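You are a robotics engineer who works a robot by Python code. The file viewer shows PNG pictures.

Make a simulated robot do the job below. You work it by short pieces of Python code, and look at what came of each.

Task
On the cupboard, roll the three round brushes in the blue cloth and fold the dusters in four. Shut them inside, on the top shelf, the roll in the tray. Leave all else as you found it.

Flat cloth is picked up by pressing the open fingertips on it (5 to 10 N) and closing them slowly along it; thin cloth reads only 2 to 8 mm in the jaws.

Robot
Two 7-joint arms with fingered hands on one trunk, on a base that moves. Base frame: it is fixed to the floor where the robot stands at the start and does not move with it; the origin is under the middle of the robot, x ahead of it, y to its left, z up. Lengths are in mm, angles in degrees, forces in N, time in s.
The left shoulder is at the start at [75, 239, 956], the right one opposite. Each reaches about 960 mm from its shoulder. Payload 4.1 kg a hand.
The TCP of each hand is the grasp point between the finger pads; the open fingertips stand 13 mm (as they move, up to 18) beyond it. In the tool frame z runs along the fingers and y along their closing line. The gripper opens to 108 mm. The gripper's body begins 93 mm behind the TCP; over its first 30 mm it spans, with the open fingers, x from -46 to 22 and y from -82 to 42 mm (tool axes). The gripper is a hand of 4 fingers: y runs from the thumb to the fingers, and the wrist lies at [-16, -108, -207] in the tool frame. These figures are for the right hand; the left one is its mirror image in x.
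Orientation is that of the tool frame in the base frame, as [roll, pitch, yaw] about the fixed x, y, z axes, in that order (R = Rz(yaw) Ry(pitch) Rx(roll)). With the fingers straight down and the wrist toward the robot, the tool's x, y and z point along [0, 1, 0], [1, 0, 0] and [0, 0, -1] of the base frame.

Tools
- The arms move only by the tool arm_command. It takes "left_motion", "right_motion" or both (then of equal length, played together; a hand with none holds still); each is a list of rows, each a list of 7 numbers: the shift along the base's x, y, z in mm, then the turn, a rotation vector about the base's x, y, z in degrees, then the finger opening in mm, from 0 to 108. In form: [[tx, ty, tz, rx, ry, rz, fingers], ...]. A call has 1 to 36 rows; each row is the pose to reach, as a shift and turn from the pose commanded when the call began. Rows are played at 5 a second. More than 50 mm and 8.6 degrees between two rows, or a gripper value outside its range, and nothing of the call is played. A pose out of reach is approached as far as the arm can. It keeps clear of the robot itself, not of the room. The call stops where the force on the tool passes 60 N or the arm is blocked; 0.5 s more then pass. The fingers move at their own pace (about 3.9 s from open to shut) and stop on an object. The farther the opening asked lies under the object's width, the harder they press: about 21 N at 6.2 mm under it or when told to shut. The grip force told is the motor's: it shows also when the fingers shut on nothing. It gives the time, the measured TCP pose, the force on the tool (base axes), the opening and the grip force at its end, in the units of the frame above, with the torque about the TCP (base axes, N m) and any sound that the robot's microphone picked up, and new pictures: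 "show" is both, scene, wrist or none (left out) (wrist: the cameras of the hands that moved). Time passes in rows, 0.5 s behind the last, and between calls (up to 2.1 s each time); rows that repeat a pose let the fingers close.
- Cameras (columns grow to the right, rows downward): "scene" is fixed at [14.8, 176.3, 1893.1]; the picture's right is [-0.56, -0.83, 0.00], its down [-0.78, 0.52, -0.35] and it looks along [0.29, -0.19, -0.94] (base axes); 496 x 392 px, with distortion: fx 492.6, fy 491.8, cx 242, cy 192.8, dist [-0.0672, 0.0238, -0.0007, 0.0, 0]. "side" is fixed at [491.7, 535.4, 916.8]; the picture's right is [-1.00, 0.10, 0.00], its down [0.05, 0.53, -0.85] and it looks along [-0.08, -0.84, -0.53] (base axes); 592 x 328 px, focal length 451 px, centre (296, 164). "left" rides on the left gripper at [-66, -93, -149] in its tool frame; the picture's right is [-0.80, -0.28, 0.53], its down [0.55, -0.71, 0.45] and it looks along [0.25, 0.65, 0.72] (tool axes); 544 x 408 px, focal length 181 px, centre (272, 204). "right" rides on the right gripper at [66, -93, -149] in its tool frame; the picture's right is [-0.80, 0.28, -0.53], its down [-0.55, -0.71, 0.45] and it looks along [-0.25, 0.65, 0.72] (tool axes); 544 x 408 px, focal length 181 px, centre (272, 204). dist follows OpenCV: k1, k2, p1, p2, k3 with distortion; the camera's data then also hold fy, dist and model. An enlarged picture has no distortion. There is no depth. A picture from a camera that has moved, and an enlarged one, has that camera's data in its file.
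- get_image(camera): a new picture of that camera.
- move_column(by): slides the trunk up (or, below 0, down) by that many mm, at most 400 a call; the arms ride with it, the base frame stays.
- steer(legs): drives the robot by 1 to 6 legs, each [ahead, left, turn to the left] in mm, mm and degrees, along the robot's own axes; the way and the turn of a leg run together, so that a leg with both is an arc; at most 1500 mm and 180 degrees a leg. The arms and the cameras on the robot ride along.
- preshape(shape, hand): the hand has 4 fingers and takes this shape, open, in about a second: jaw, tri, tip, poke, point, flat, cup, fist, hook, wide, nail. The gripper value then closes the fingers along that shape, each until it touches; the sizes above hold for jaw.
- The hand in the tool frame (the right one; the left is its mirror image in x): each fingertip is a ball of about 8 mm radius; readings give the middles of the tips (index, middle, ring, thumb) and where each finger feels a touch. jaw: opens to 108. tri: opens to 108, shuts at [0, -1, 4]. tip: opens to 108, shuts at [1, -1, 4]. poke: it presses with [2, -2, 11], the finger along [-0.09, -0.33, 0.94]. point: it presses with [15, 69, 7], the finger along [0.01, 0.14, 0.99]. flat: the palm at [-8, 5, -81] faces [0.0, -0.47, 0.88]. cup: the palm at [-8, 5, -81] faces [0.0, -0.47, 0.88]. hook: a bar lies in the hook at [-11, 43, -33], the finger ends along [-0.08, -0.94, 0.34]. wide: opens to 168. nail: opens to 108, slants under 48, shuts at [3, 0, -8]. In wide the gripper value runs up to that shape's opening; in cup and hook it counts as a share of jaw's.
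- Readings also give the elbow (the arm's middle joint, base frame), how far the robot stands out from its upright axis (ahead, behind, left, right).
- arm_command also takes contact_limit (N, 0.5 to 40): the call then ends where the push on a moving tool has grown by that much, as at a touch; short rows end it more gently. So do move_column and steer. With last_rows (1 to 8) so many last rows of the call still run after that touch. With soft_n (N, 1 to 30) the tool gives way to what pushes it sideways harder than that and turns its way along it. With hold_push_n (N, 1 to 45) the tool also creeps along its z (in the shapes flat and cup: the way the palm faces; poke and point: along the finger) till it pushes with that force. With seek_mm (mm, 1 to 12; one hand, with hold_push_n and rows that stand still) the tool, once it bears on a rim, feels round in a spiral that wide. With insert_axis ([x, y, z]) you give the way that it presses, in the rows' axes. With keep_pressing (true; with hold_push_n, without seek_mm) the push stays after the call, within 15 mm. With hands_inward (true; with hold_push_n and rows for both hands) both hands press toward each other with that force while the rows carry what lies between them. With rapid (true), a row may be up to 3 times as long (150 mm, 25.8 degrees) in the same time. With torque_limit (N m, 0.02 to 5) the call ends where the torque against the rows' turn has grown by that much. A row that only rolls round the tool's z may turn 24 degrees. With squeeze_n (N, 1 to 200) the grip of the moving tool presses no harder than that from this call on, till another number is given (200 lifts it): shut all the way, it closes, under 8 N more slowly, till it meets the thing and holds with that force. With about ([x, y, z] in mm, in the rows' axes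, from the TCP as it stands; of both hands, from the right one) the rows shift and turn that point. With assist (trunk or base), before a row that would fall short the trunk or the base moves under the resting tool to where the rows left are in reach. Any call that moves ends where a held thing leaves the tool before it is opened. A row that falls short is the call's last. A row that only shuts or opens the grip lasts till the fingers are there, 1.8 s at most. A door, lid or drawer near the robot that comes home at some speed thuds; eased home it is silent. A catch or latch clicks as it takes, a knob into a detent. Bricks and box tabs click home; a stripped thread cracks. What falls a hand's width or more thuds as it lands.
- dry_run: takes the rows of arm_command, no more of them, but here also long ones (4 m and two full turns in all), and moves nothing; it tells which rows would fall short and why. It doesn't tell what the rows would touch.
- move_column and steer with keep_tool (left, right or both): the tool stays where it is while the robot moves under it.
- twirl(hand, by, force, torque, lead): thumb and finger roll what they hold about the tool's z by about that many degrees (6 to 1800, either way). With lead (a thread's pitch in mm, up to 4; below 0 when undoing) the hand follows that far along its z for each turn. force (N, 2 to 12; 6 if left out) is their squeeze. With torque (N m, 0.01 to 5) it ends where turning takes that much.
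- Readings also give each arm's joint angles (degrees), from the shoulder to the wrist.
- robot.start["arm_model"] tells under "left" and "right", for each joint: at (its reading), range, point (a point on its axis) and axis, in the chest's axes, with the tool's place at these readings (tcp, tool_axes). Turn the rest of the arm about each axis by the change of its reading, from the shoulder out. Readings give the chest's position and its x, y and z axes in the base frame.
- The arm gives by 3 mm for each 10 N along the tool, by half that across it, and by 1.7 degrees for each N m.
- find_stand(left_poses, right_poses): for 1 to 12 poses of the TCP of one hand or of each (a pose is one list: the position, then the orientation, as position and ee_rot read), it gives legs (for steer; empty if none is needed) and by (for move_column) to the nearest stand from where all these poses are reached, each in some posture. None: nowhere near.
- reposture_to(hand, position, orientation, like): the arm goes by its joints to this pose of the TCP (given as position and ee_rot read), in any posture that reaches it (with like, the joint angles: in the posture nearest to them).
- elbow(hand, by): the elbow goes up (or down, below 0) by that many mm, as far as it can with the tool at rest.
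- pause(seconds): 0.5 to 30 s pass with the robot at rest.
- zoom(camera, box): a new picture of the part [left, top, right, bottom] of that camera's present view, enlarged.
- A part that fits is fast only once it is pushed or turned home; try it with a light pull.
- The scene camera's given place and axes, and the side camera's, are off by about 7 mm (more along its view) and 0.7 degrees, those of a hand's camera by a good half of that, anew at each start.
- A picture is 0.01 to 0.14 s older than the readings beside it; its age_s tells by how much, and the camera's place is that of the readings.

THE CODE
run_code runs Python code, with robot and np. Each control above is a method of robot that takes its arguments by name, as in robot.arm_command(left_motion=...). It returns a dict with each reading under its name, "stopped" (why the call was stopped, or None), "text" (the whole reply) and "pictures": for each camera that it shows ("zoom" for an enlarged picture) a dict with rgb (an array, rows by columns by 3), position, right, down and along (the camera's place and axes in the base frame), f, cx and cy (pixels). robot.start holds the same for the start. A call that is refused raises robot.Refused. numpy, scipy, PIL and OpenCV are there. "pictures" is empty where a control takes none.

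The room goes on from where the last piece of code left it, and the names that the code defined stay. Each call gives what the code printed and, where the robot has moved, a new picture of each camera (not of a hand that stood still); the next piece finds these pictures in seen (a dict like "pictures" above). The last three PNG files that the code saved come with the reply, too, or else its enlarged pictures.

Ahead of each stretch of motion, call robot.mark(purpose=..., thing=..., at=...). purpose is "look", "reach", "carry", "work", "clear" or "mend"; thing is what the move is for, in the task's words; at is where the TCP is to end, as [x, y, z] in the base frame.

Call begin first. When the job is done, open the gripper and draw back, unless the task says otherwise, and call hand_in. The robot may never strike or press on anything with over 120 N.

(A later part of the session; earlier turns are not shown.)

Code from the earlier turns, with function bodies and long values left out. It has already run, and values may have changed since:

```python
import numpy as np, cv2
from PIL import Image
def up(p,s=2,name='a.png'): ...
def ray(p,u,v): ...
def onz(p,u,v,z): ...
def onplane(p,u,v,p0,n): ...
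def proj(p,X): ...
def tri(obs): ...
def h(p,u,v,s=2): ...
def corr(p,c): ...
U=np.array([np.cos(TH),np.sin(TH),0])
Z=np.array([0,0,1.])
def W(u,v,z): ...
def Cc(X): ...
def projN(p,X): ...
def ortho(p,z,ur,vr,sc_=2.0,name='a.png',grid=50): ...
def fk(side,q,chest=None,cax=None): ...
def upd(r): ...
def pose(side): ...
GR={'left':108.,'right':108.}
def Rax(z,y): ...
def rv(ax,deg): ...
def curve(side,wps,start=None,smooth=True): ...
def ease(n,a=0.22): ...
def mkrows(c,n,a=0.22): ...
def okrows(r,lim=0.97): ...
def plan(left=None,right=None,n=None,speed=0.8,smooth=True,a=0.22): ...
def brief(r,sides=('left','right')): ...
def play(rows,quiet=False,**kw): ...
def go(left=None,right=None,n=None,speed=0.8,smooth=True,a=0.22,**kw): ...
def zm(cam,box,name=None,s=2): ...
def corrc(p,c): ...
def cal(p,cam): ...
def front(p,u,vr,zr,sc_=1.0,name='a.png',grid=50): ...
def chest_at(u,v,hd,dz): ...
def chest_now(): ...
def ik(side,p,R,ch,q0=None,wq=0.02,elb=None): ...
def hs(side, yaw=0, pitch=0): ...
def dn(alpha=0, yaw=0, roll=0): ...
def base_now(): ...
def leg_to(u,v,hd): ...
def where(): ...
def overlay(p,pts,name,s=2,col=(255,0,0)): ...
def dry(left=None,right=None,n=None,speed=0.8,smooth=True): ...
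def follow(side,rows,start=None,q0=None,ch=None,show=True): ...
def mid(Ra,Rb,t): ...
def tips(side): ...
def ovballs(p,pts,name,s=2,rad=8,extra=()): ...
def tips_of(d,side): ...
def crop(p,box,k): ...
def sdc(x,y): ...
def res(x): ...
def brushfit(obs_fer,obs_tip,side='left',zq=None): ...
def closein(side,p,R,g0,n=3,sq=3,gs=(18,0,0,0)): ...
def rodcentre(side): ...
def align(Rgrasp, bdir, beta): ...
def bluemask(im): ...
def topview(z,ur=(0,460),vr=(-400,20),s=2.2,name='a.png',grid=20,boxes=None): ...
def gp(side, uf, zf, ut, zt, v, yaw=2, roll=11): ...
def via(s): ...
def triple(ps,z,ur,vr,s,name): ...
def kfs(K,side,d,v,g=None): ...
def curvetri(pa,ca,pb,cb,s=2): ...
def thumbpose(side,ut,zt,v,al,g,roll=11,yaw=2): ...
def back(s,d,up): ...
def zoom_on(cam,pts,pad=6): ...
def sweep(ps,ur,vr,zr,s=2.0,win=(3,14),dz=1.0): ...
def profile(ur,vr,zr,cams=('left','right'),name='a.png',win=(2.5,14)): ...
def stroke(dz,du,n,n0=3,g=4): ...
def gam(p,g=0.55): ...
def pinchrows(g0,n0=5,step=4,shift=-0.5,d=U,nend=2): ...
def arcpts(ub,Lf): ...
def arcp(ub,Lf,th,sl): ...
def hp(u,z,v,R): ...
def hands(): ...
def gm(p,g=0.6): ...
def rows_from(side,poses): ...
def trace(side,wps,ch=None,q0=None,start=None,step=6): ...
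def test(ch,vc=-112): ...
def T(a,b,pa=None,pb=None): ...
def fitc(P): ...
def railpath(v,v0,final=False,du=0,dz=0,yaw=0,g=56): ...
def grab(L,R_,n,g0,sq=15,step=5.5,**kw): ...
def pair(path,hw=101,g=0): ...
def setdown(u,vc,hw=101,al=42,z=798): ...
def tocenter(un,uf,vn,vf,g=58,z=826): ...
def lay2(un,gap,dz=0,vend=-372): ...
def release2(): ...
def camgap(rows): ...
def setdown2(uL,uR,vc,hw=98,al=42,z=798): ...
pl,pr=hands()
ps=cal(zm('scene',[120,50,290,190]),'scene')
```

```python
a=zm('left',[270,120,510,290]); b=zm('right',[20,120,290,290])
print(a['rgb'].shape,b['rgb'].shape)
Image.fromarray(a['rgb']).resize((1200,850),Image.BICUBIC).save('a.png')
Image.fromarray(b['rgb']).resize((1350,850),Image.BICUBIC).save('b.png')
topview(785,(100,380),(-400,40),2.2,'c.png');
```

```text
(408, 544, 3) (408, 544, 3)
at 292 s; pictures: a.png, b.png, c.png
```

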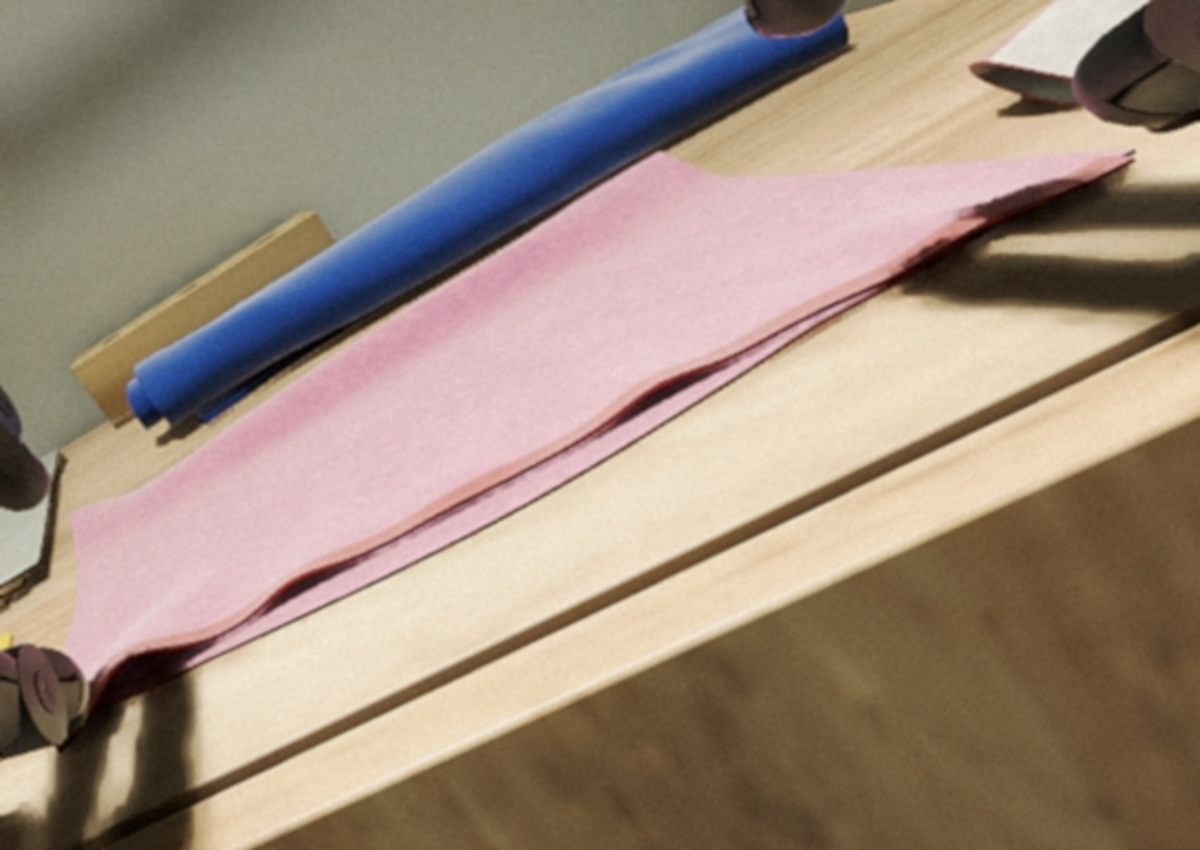

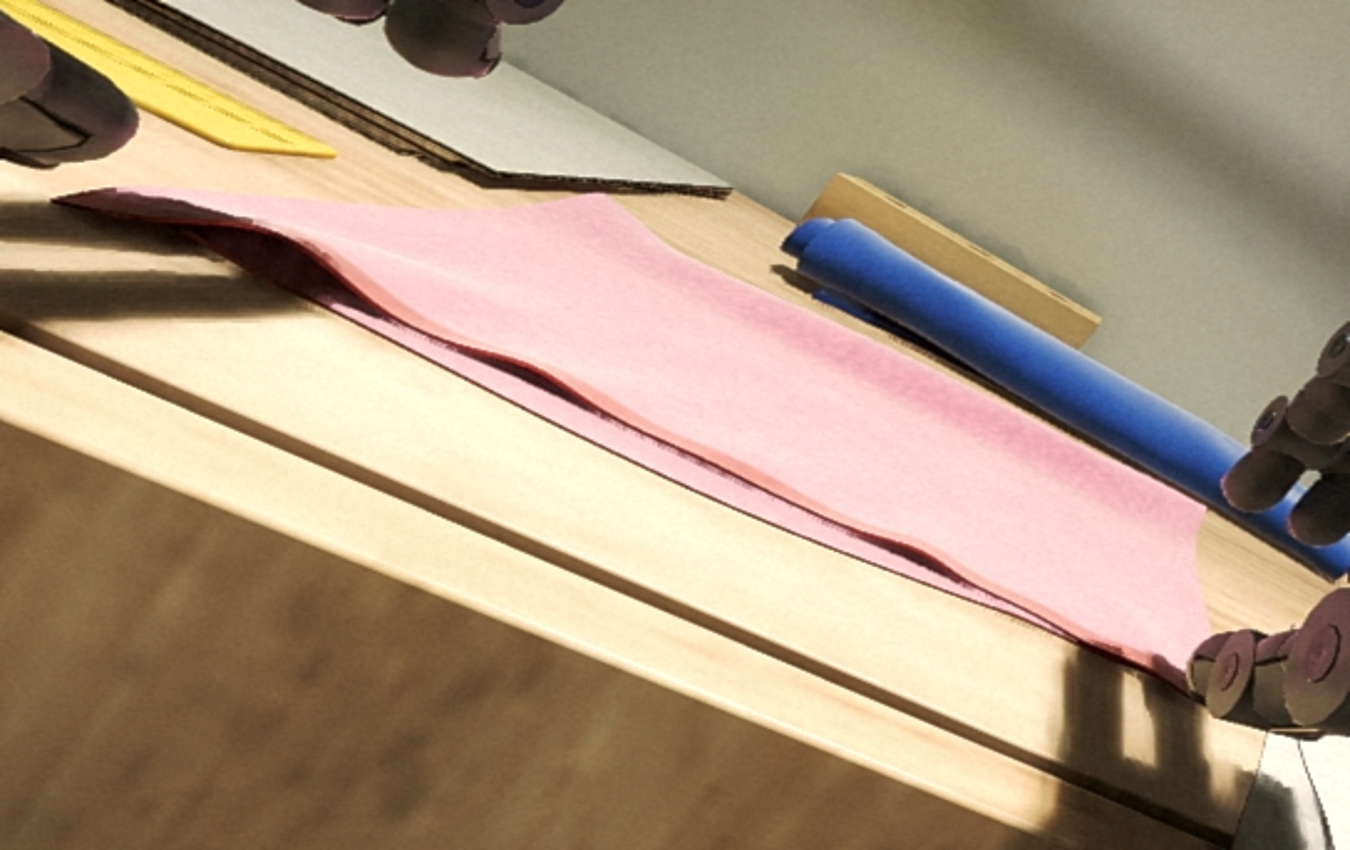

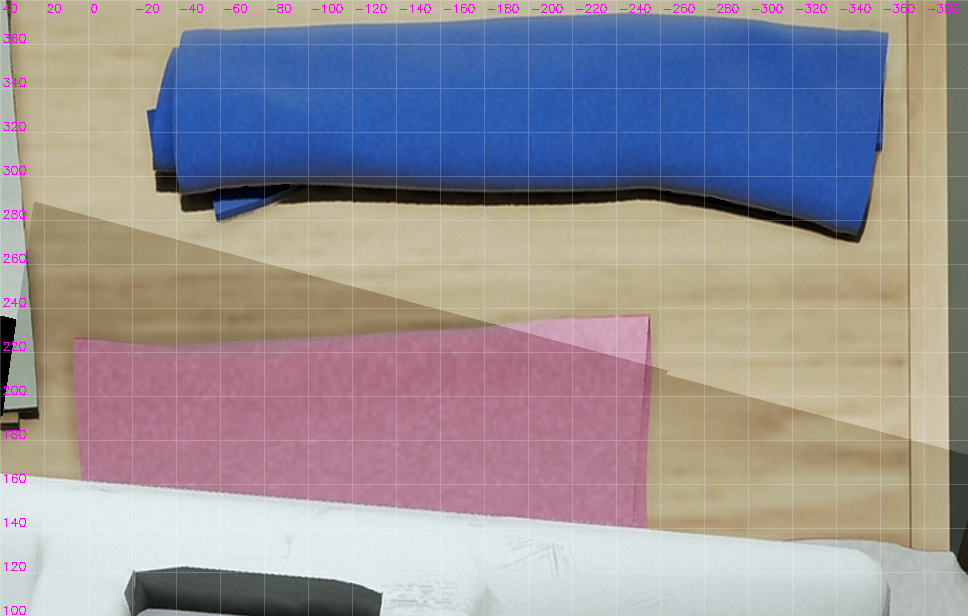

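```python
L,R_=tocenter(82,200,-126,-124)
rows=plan(L,R_,n=16)
print(camgap(rows))
print(dry(L,R_,16))
o=follow('right',rows['right']); o=follow('left',rows['left'])
```

```text
[ 40.  61.  88. 112. 109.  89.  70.  53.  42.  38.  31.  21.  24.  23.
  24.  27.]
16 rows: every row is in reach
True
   [-10.  19. -53. 118. -65. -54.  71.] 0.0 0.0 [-389. -488.  863.] [-172. -245.  930.]
   [  8.  28. -53. 129. -24. -65.  52.] 0.0 0.0 [-265. -542.  887.] [ -86. -287. 1010.]
   [ 25.  38. -55. 126.   8. -59.  41.] 0.0 0.0 [-161. -588.  953.] [   8. -307. 1038.]
   [ 42.  42. -61. 116.  41. -50.  22.] 0.0 0.0 [ -71. -591. 1034.] [ 106. -300. 1057.]
   [ 56.  36. -66. 101.  70. -50.  -9.] 0.0 0.0 [  -6. -537. 1082.] [ 186. -252. 1059.]
   [ 59.  31. -67.  91.  82. -53. -28.] 0.0 0.0 [   9. -502. 1082.] [ 216. -232. 1033.]
   [ 59.  31. -67.  91.  82. -53. -28.] 0.0 0.0 [   9. -502. 1082.] [ 216. -232. 1033.]
   [ 23.  44. -91. 123. -55. -89. 102.] 0.0 0.0 [-190.  328.  964.] [-183.   -3.  929.]
   [ 34.  55. -90. 134. -33. -74.  95.] 0.0 0.0 [-145.  369. 1040.] [-123.   37. 1006.]
   [ 47.  61. -93. 133. -16. -52.  86.] 0.0 0.0 [-105.  380. 1111.] [ -60.   56. 1035.]
   [  65.   60. -104.  127.    4.  -31.   73.] 0.0 0.0 [ -46.  353. 1185.] [  15.   47. 1055.]
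   [  84.   49. -120.  119.   16.  -13.   61.] 0.0 0.0 [  19.  273. 1254.] [  72.    1. 1058.]
   [  89.   42. -128.  111.   18.   -2.   57.] 0.0 0.0 [  42.  223. 1266.] [  98.  -18. 1033.]
   [  89.   42. -128.  111.   18.   -2.   57.] 0.0 0.0 [  42.  223. 1266.] [  98.  -18. 1033.]
at 292 s; pictures: scene, side
```

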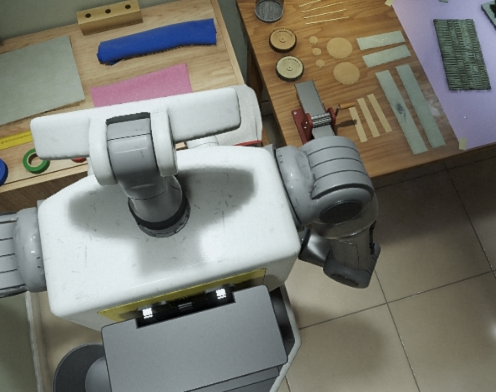

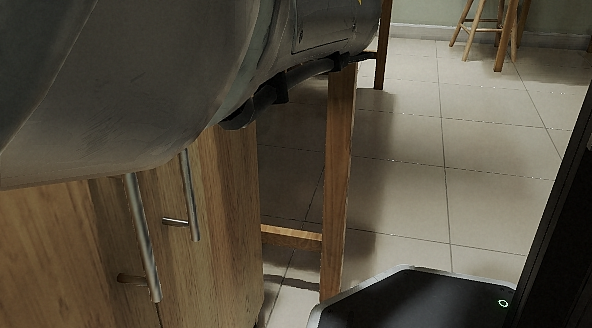

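```python
robot.mark(purpose='reach',thing='pink duster, middle line for the second fold',at=W(82,-126,826).tolist())
r=play(rows)
pl,pr=hands()
triple([pl,pr],785,(-40,340),(-420,40),1.6,'a.png')
```

```text
t 295.7 stopped None
left C [  82.3 -126.1  826.7] rot [-179.9, 0.1, -20.0] F [3.3, 0.9, 2.3] w 56.8 gf 0.1 q [89.0, 42.2, -127.0, 112.7, 22.1, -3.7, 52.3] elb [  40.   224.7 1268. ]
right C [ 200.2 -123.9  825.7] rot [-179.5, -0.1, 160.1] F [-2.4, -2.7, -0.8] w 56.8 gf 0.1 q [59.0, 31.8, -68.0, 92.6, 81.4, -53.1, -26.4] elb [   9.3 -504.2 1085. ]
  | left joints allow a turn about the tool's z of: [80.0, -150.0]
  | right joints allow a turn about the tool's z of: [70.0, -140.0]
  | stops so far: 2
at 296 s; pictures: scene, right, left, side, a.png
```

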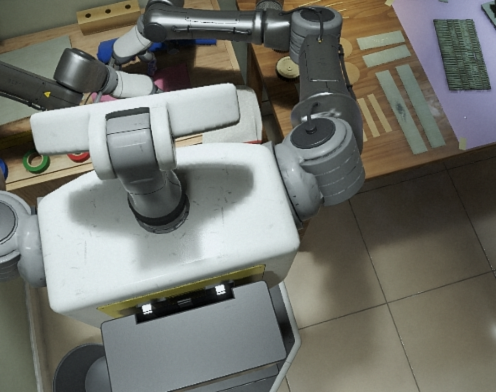

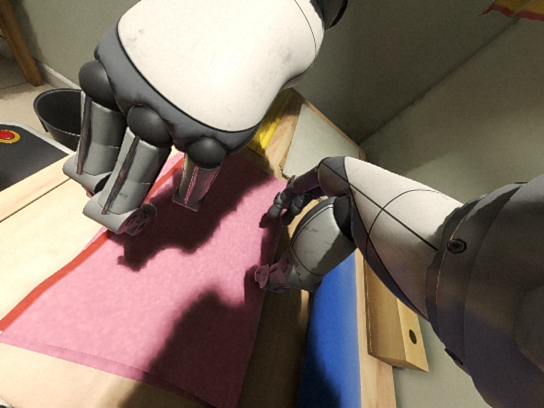

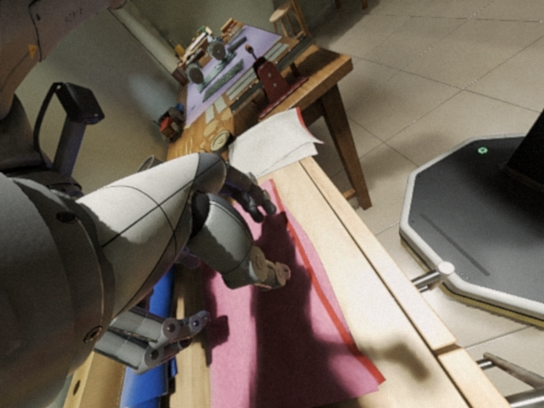

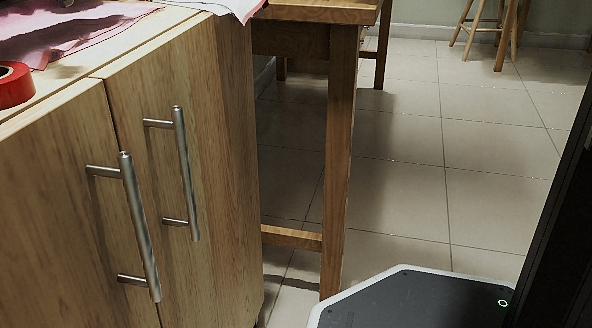

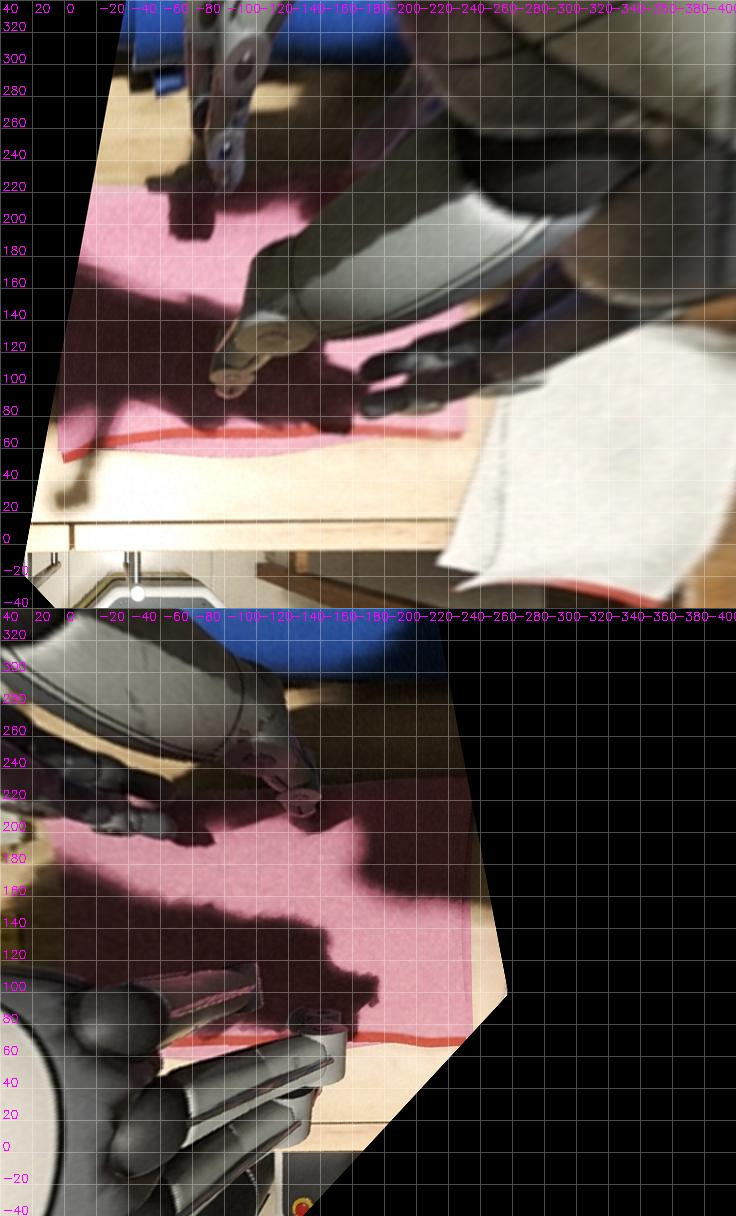

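```python
robot.mark(purpose='reach',thing='pink duster, pinch up the middle line',at=W(88,-126,796).tolist())
r=go([(W(88,-126,796.5),dn(0,-90,0),58)],[(W(202,-125,796.5),dn(0,90,0),58)],n=4)
pr_=pinchrows(58,5,4,0,U,2)
r=play({'left':pr_,'right':pr_},hold_push_n=6.5,squeeze_n=18)
a=zm('left',[170,130,400,400]); b=zm('right',[0,130,320,400])
Image.fromarray(np.hstack([a['rgb'],b['rgb']])).resize((1632,612),Image.BICUBIC).save('a.png')
```

```text
t 297.0 stopped None
left C [  87.3 -126.5  796.5] rot [179.5, -0.1, -19.9] F [3.3, -0.2, 1.9] w 56.8 gf 0.1 q [84.2, 41.0, -125.4, 108.7, 21.0, -3.3, 50.5] elb [  39.3  226.6 1236. ]
right C [ 201.9 -125.4  796.9] rot [180.0, 0.0, 160.0] F [-1.0, -3.0, -1.7] w 56.8 gf 0.0 q [57.0, 30.4, -68.5, 89.3, 81.1, -51.3, -29.7] elb [   3.1 -499.  1069. ]
  | left joints allow a turn about the tool's z of: [80.0, -150.0]
  | right joints allow a turn about the tool's z of: [70.0, -100.0]
  | stops so far: 2
t 305.7 stopped None
left C [  87.  -126.1  793.3] rot [179.4, -0.1, -19.9] F [2.2, 1.6, 7.8] w 8.9 gf 17.9 q [83.7, 40.8, -125.3, 108.2, 21.0, -3.0, 50.2] elb [  39.3  226.6 1232. ]
right C [ 202.4 -124.3  793.2] rot [179.6, 0.0, 160.0] F [-0.7, -2.5, 5.6] w 9.9 gf 17.2 q [56.7, 29.9, -68.3, 88.5, 81.4, -51.0, -30.6] elb [   2.5 -497.1 1066. ]
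  | left_mean force: [3.18, 0.59, 6.09]
  | right_mean force: [-1.55, -2.0, 6.13]
  | left joints allow a turn about the tool's z of: [80.0, -150.0]
  | right joints allow a turn about the tool's z of: [70.0, -90.0]
  | stops so far: 2
at 306 s; pictures: scene, right, left, side, a.png
```

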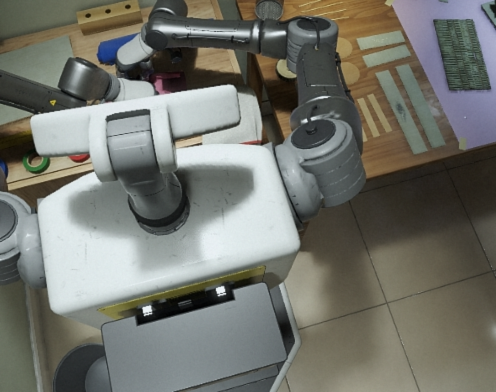

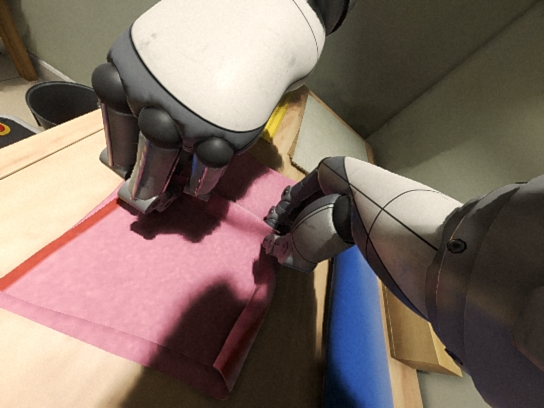

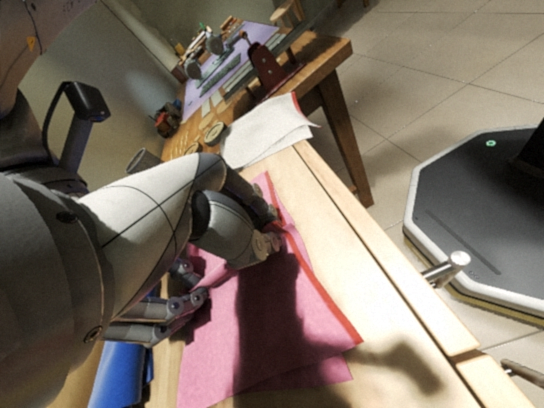

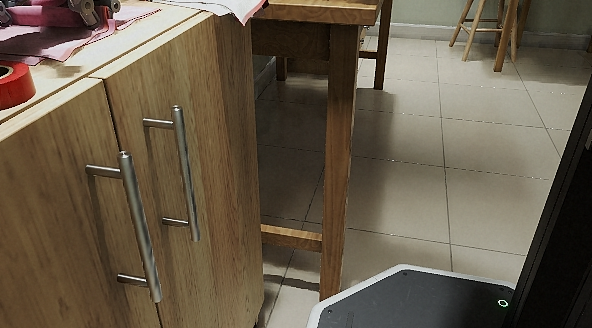

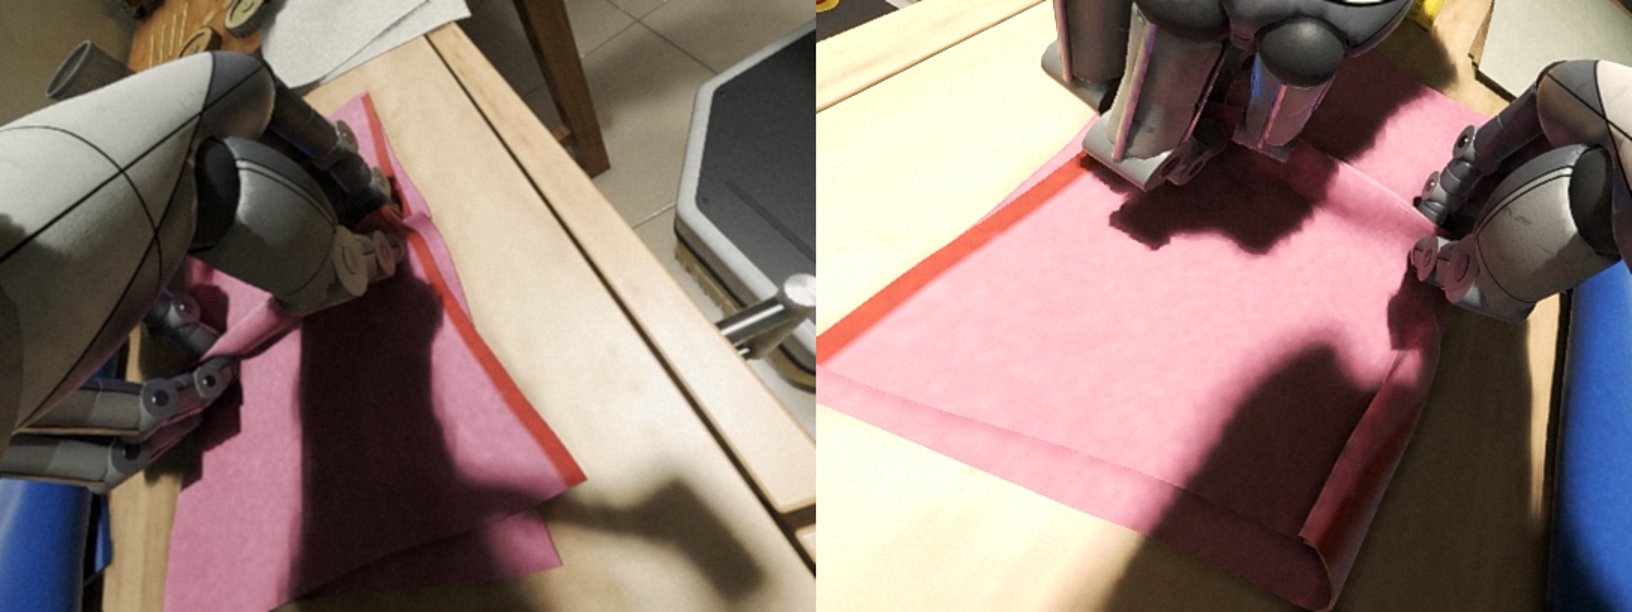

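```python
robot.mark(purpose='work',thing='pink duster, second fold',at=W(88,-126,915).tolist())
r=go([(W(88,-126,830),dn(0,-90,0),0),(W(88,-126,915),dn(0,-90,0),0)],[(W(200,-125,830),dn(0,90,0),0),(W(198,-125,915),dn(0,90,0),0)],n=9)
a=zm('left',[150,130,400,400]); b=zm('right',[60,130,360,400]); c=zm('side',[0,0,200,110])
Image.fromarray(np.hstack([a['rgb'],b['rgb']])).resize((1632,612),Image.BICUBIC).save('a.png')
up(c,2,'b.png')
```

```text
t 308.2 stopped None
left C [  88.9 -126.1  913.2] rot [-179.6, 0.1, -19.9] F [1.5, 0.2, 1.1] w 8.9 gf 18.6 q [103.3, 44.8, -131.8, 118.8, 27.0, 0.7, 55.5] elb [  27.6  214.9 1360. ]
right C [ 197.8 -126.2  911.4] rot [-179.8, -0.1, 160.1] F [-2.3, -3.2, -3.4] w 5.9 gf 17.7 q [63.5, 35.8, -63.3, 99.9, 84.4, -58.8, -20.8] elb [  18.2 -520.2 1124. ]
  | left joints allow a turn about the tool's z of: [80.0, -150.0]
  | right joints allow a turn about the tool's z of: [70.0, -130.0]
  | stops so far: 2
at 308 s; pictures: scene, right, left, side, a.png, b.png
```

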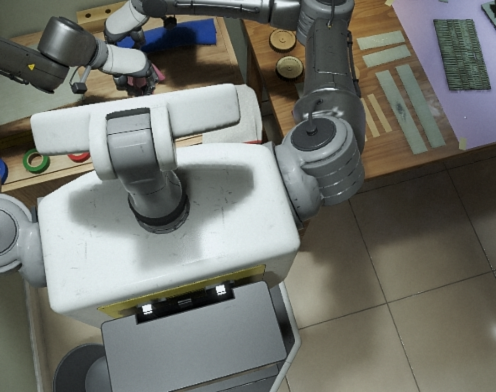

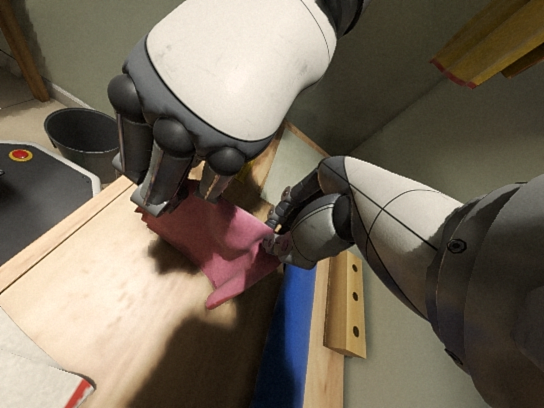

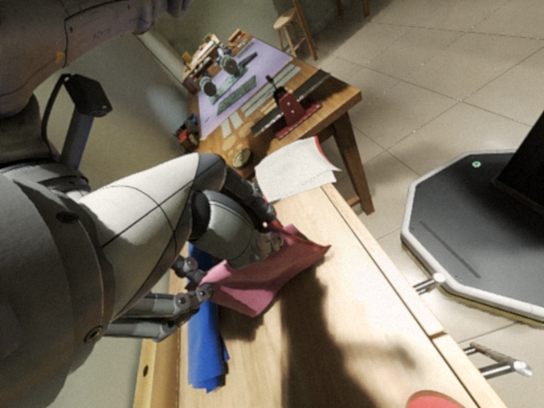

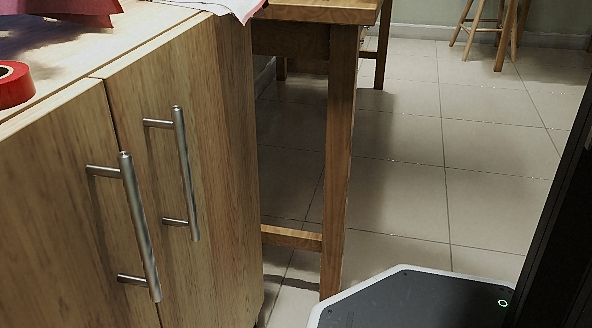

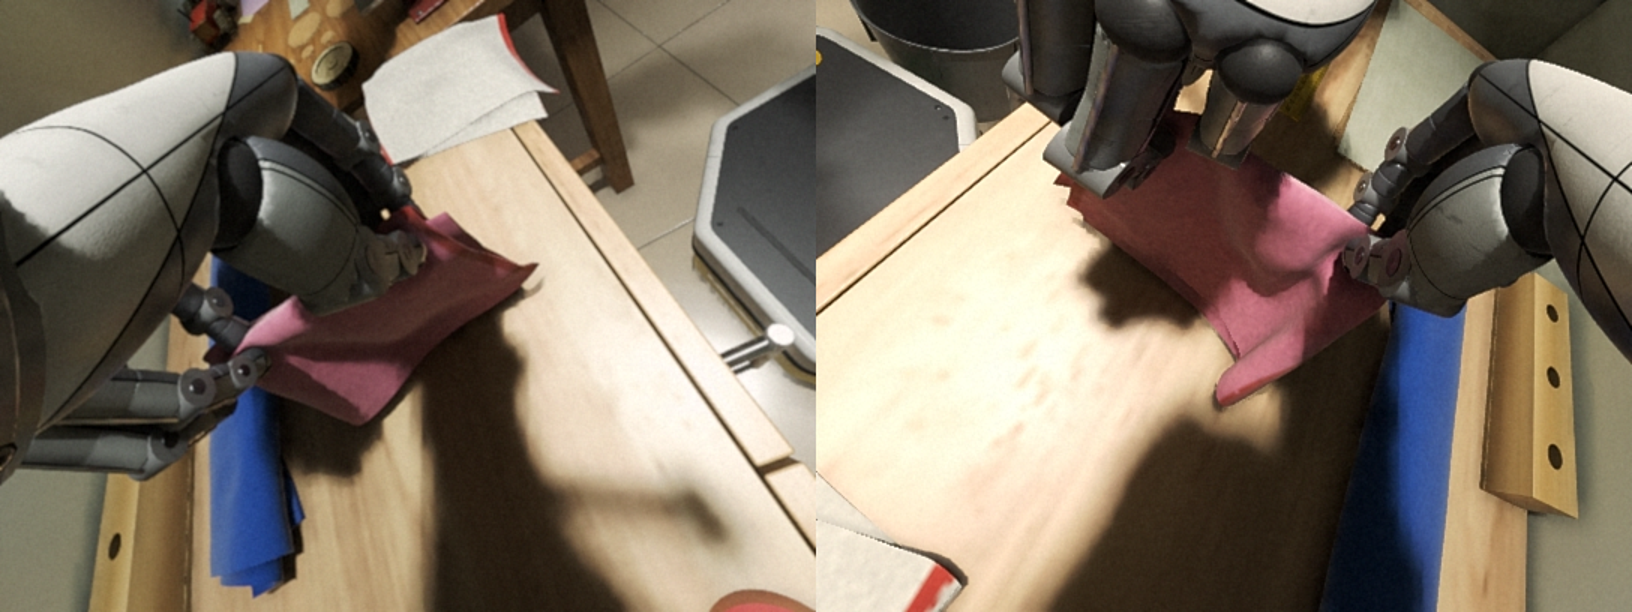

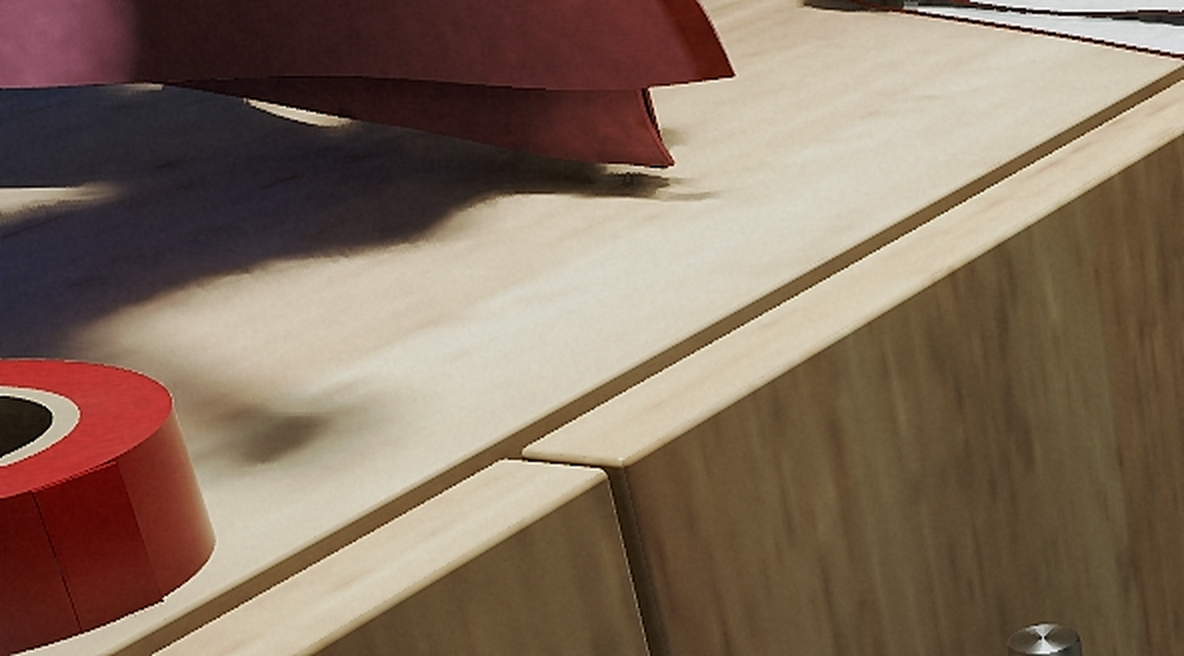

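```python
def lay3(un,gap,dz=0,vend=-368,u0=62):
    P=[(un+u0,-135,928,0),(un+9,-162,926,0),(un,-200,912,2),(un,-237,889,5),(un,-295,846+dz/3,10),(un,vend+31,813+dz,14),(un,vend,800+dz,15)]
    L=[(W(u,v,z),dn(-t,-90,0),0) for u,v,z,t in P]; R_=[(W(u+gap,v,z),dn(t,90,0),0) for u,v,z,t in P]
    return L,R_
L,R_=lay3(-12,109,6)
rows=plan(L,R_,n=20); print(camgap(rows)); ok=dry(L,R_,20)
if ok:
    robot.mark(purpose='carry',thing='pink duster, folded, onto the white one',at=W(-12,-368,806).tolist())
    r=play(rows)
    a=zm('left',[170,130,470,408]); b=zm('right',[60,130,360,400]); c=zm('side',[100,0,300,110])
    Image.fromarray(np.hstack([a['rgb'],b['rgb']])).resize((1632,612),Image.BICUBIC).save('a.png')
    up(c,2,'b.png')
```

```text
[24. 24. 25. 25. 25. 25. 25. 25. 25. 25. 25. 25. 25. 25. 25. 25. 25. 25.
 25. 25.]
20 rows: every row is in reach
t 314.3 stopped None
left C [ -12.3 -369.7  806.7] rot [-165.4, 0.0, -19.9] F [3.5, 1.6, 1.6] w 8.6 gf 17.8 q [105.8, -1.9, -124.2, 99.5, 53.6, -17.0, 62.0] elb [  26.   -83.4 1288. ]
right C [  96.9 -368.3  806.7] rot [164.9, -0.2, 160.2] F [-1.1, -1.2, 0.5] w 5.9 gf 18.4 q [33.2, 64.1, -51.7, 108.2, 112.6, -47.8, -65.8] elb [-159.  -703.4 1098. ]
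  | left joints allow a turn about the tool's z of: [0.0, -70.0]
  | right joints allow a turn about the tool's z of: [20.0, -130.0]
  | stops so far: 2
at 314 s; pictures: scene, right, left, side, a.png, b.png
```

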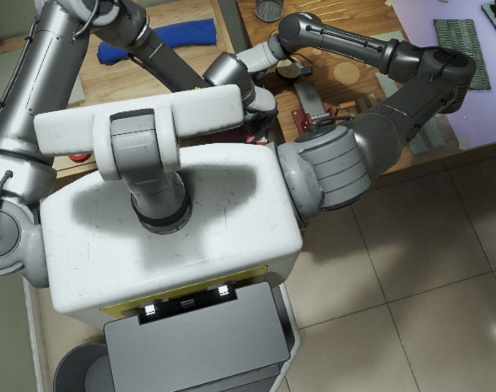

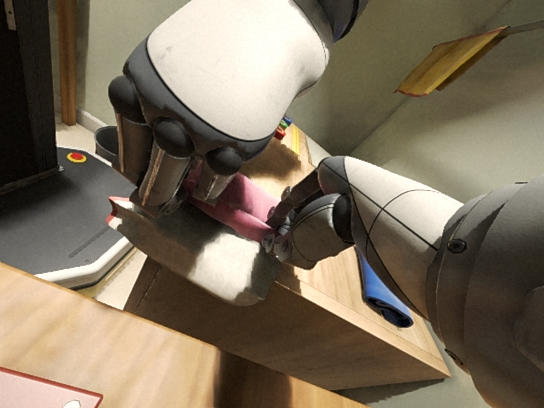

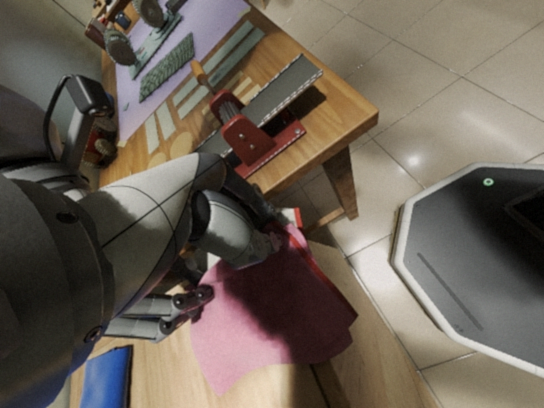

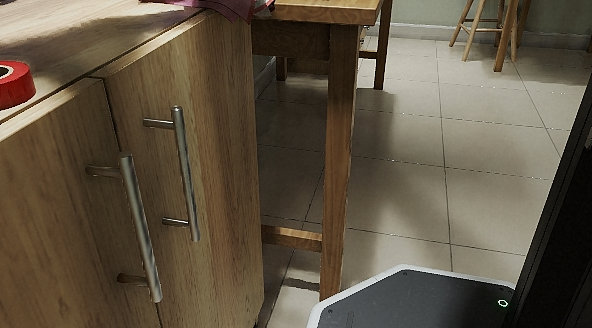

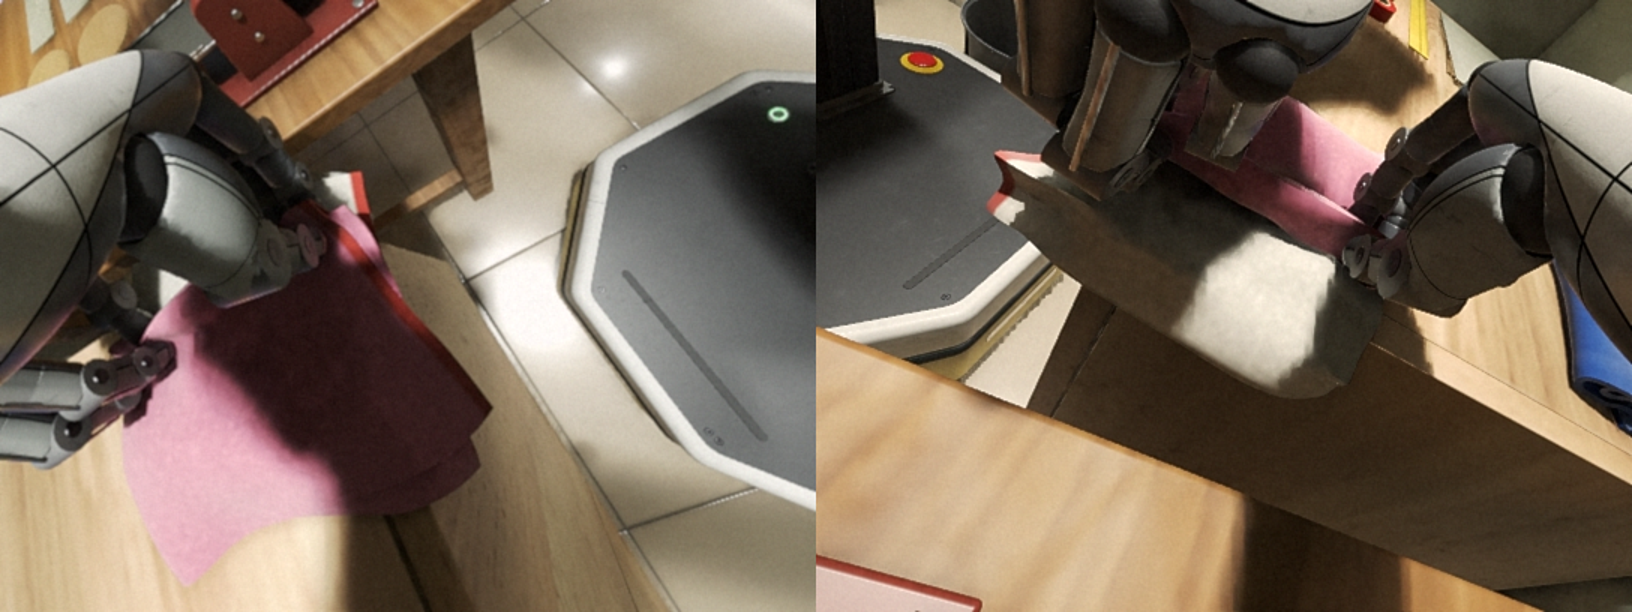

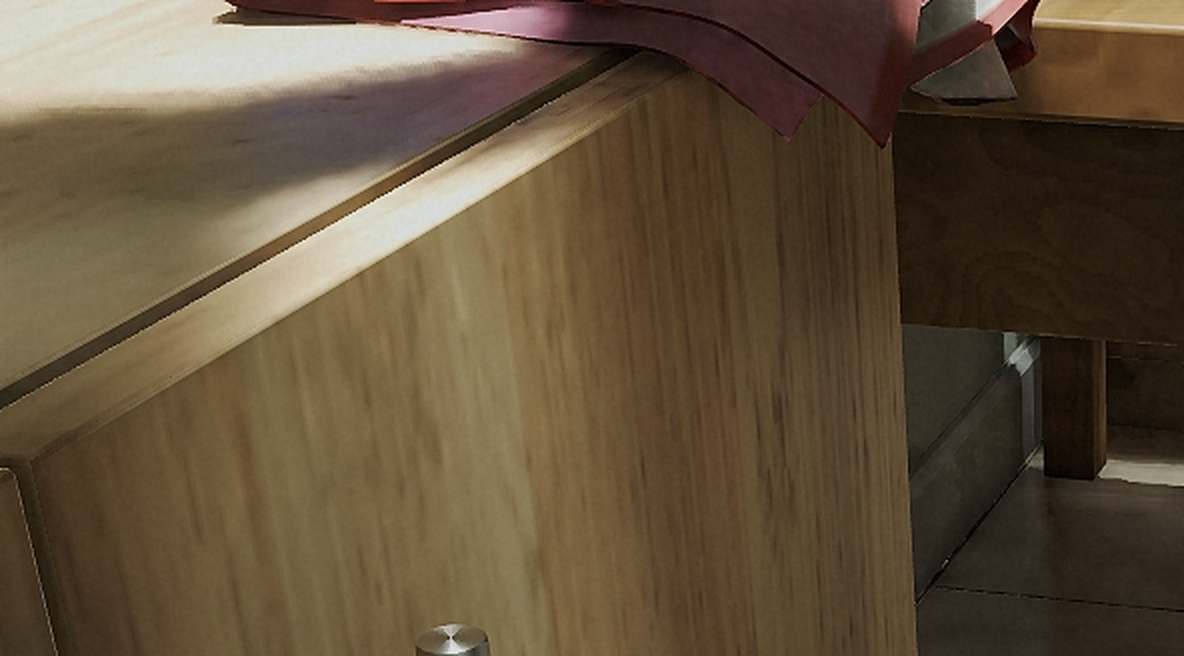

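```python
pl,pr=hands()
triple([pl,pr],783,(-100,220),(-480,-160),2.5,'a.png')
a=zm('right',[80,170,300,335],'b.png',2.5)
c=zm('side',[160,0,300,78],'c.png',2)
```

```text
at 314 s; pictures: a.png, b.png, c.png
```

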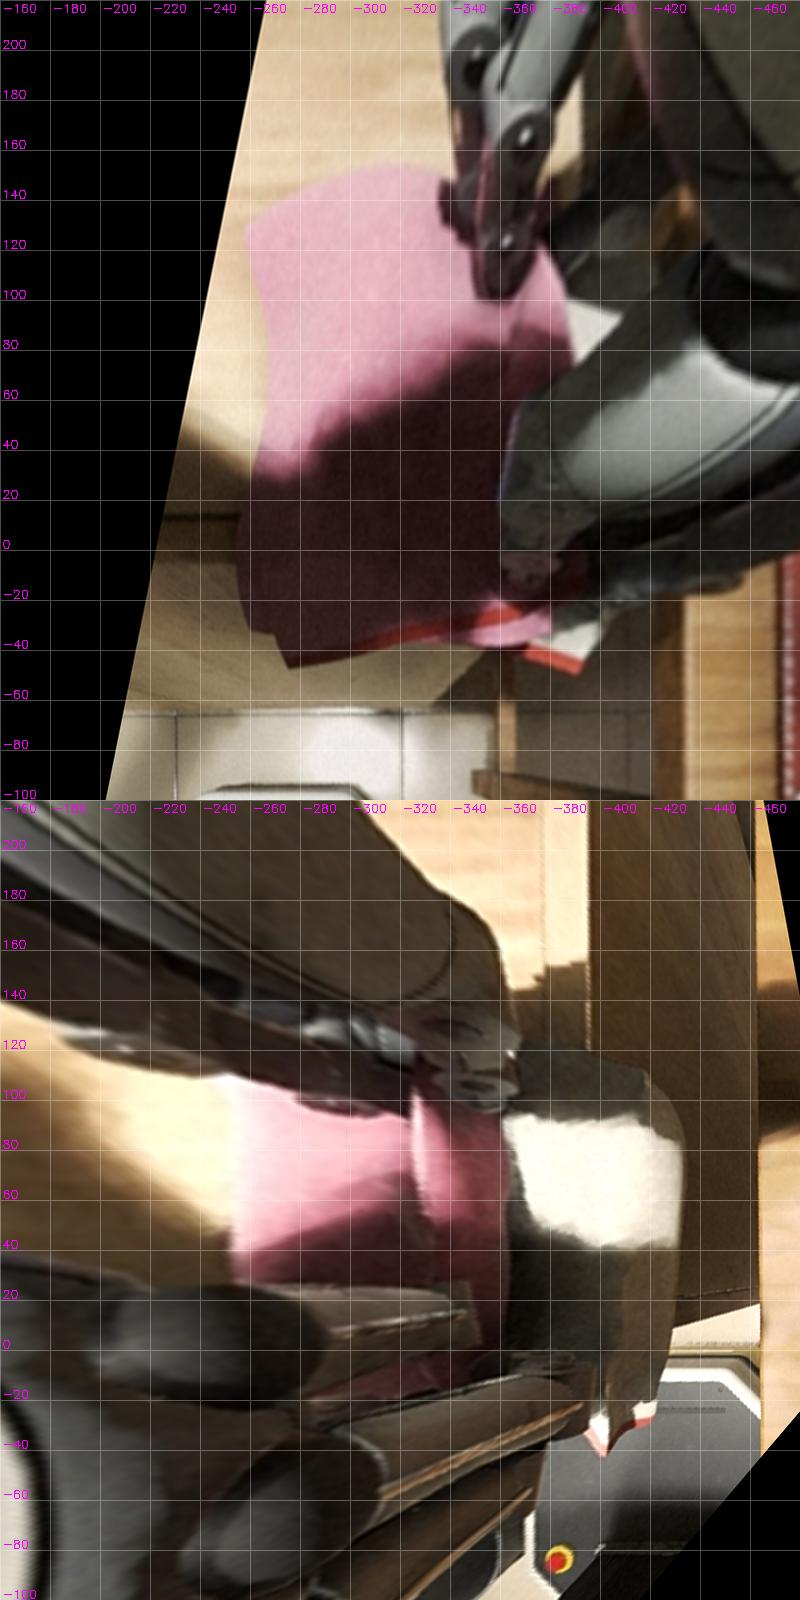

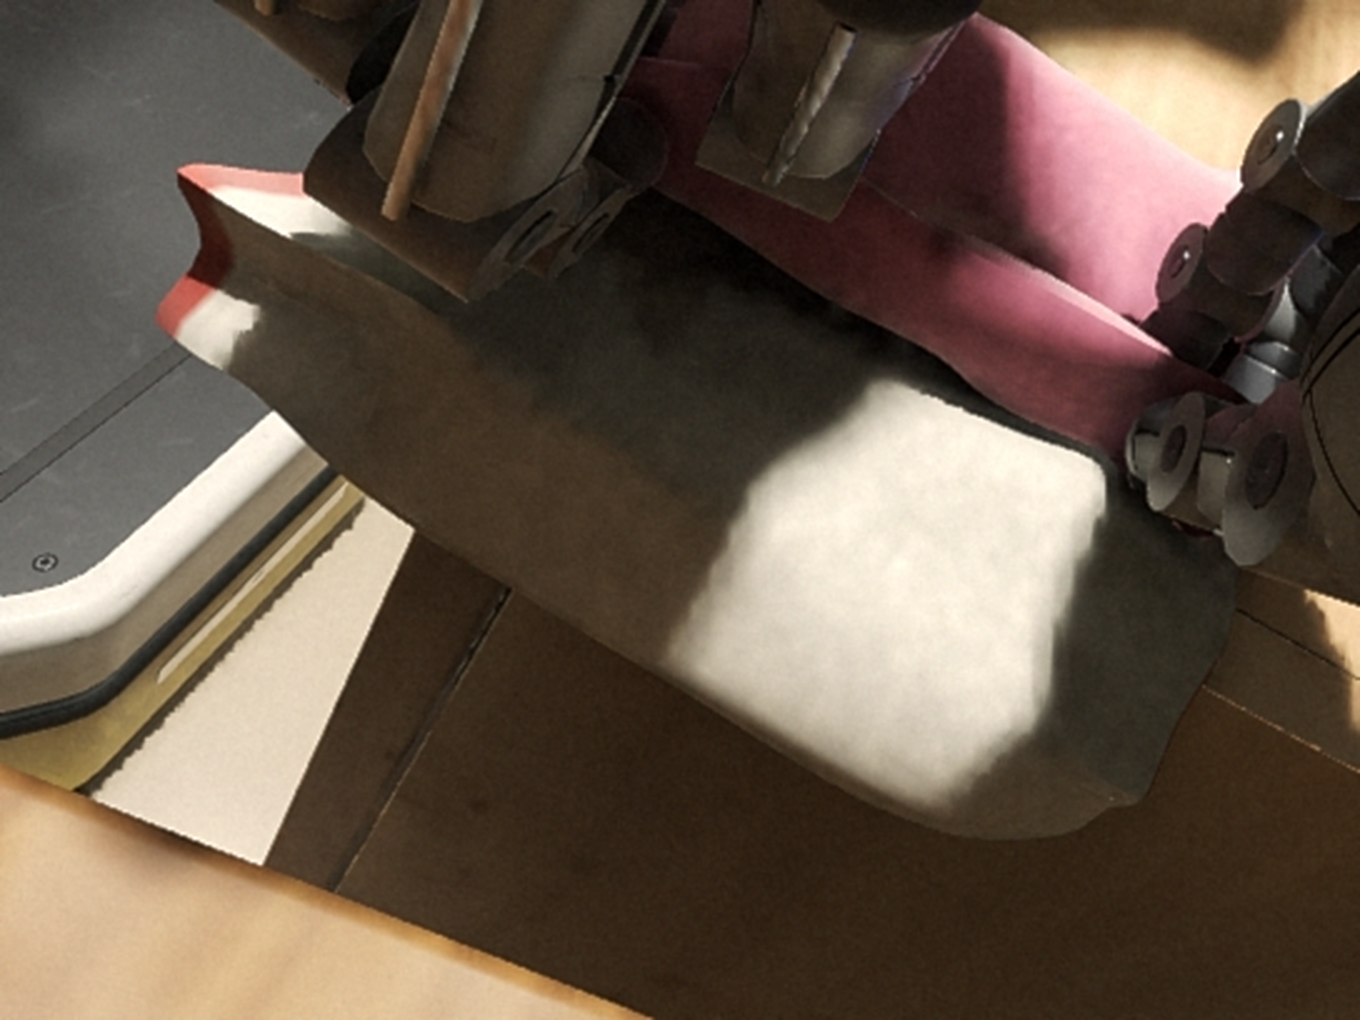

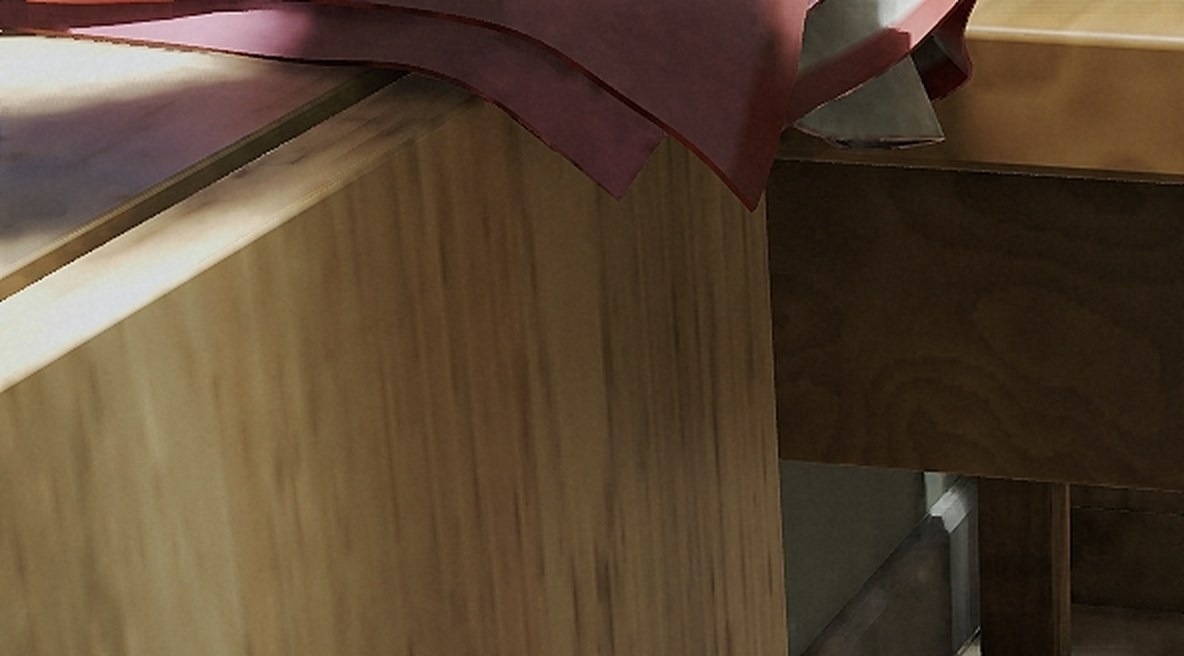

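```python
robot.mark(purpose='mend',thing='white and pink dusters, slide back from the edge',at=W(-12,-320,801).tolist())
rows=np.array([np.r_[0,0,-1.5*i,0,0,0,0] for i in range(1,8)])
r=play({'left':rows,'right':rows},contact_limit=5)
```

```text
t 316.1 stopped stopped in row 7 (right hand): the force on the tool changed by as much as was asked; the commanded pose now lies on the row's line, as far along as the tool got
left C [ -12.8 -369.3  799.5] rot [-164.9, 0.0, -19.9] F [-0.4, 0.4, 0.4] w 8.6 gf 17.7 q [100.3, -1.1, -120.9, 98.3, 57.6, -22.7, 53.6] elb [  34.9  -69.6 1266. ]
right C [  97.3 -369.1  801. ] rot [164.9, -0.2, 160.2] F [-0.8, 0.7, 4.1] w 6.3 gf 17.7 q [32.5, 62.9, -52.0, 106.5, 112.3, -47.8, -67.3] elb [-158.1 -699.9 1099. ]
  | left joints allow a turn about the tool's z of: [0.0, -80.0]
  | right joints allow a turn about the tool's z of: [20.0, -130.0]
  | stops so far: 2
  | stopped in row 7 (right hand): the force on the tool changed by as much as was asked; the commanded pose now lies on the row's line, as far along as the tool got
at 316 s; pictures: scene, right, left, side
```

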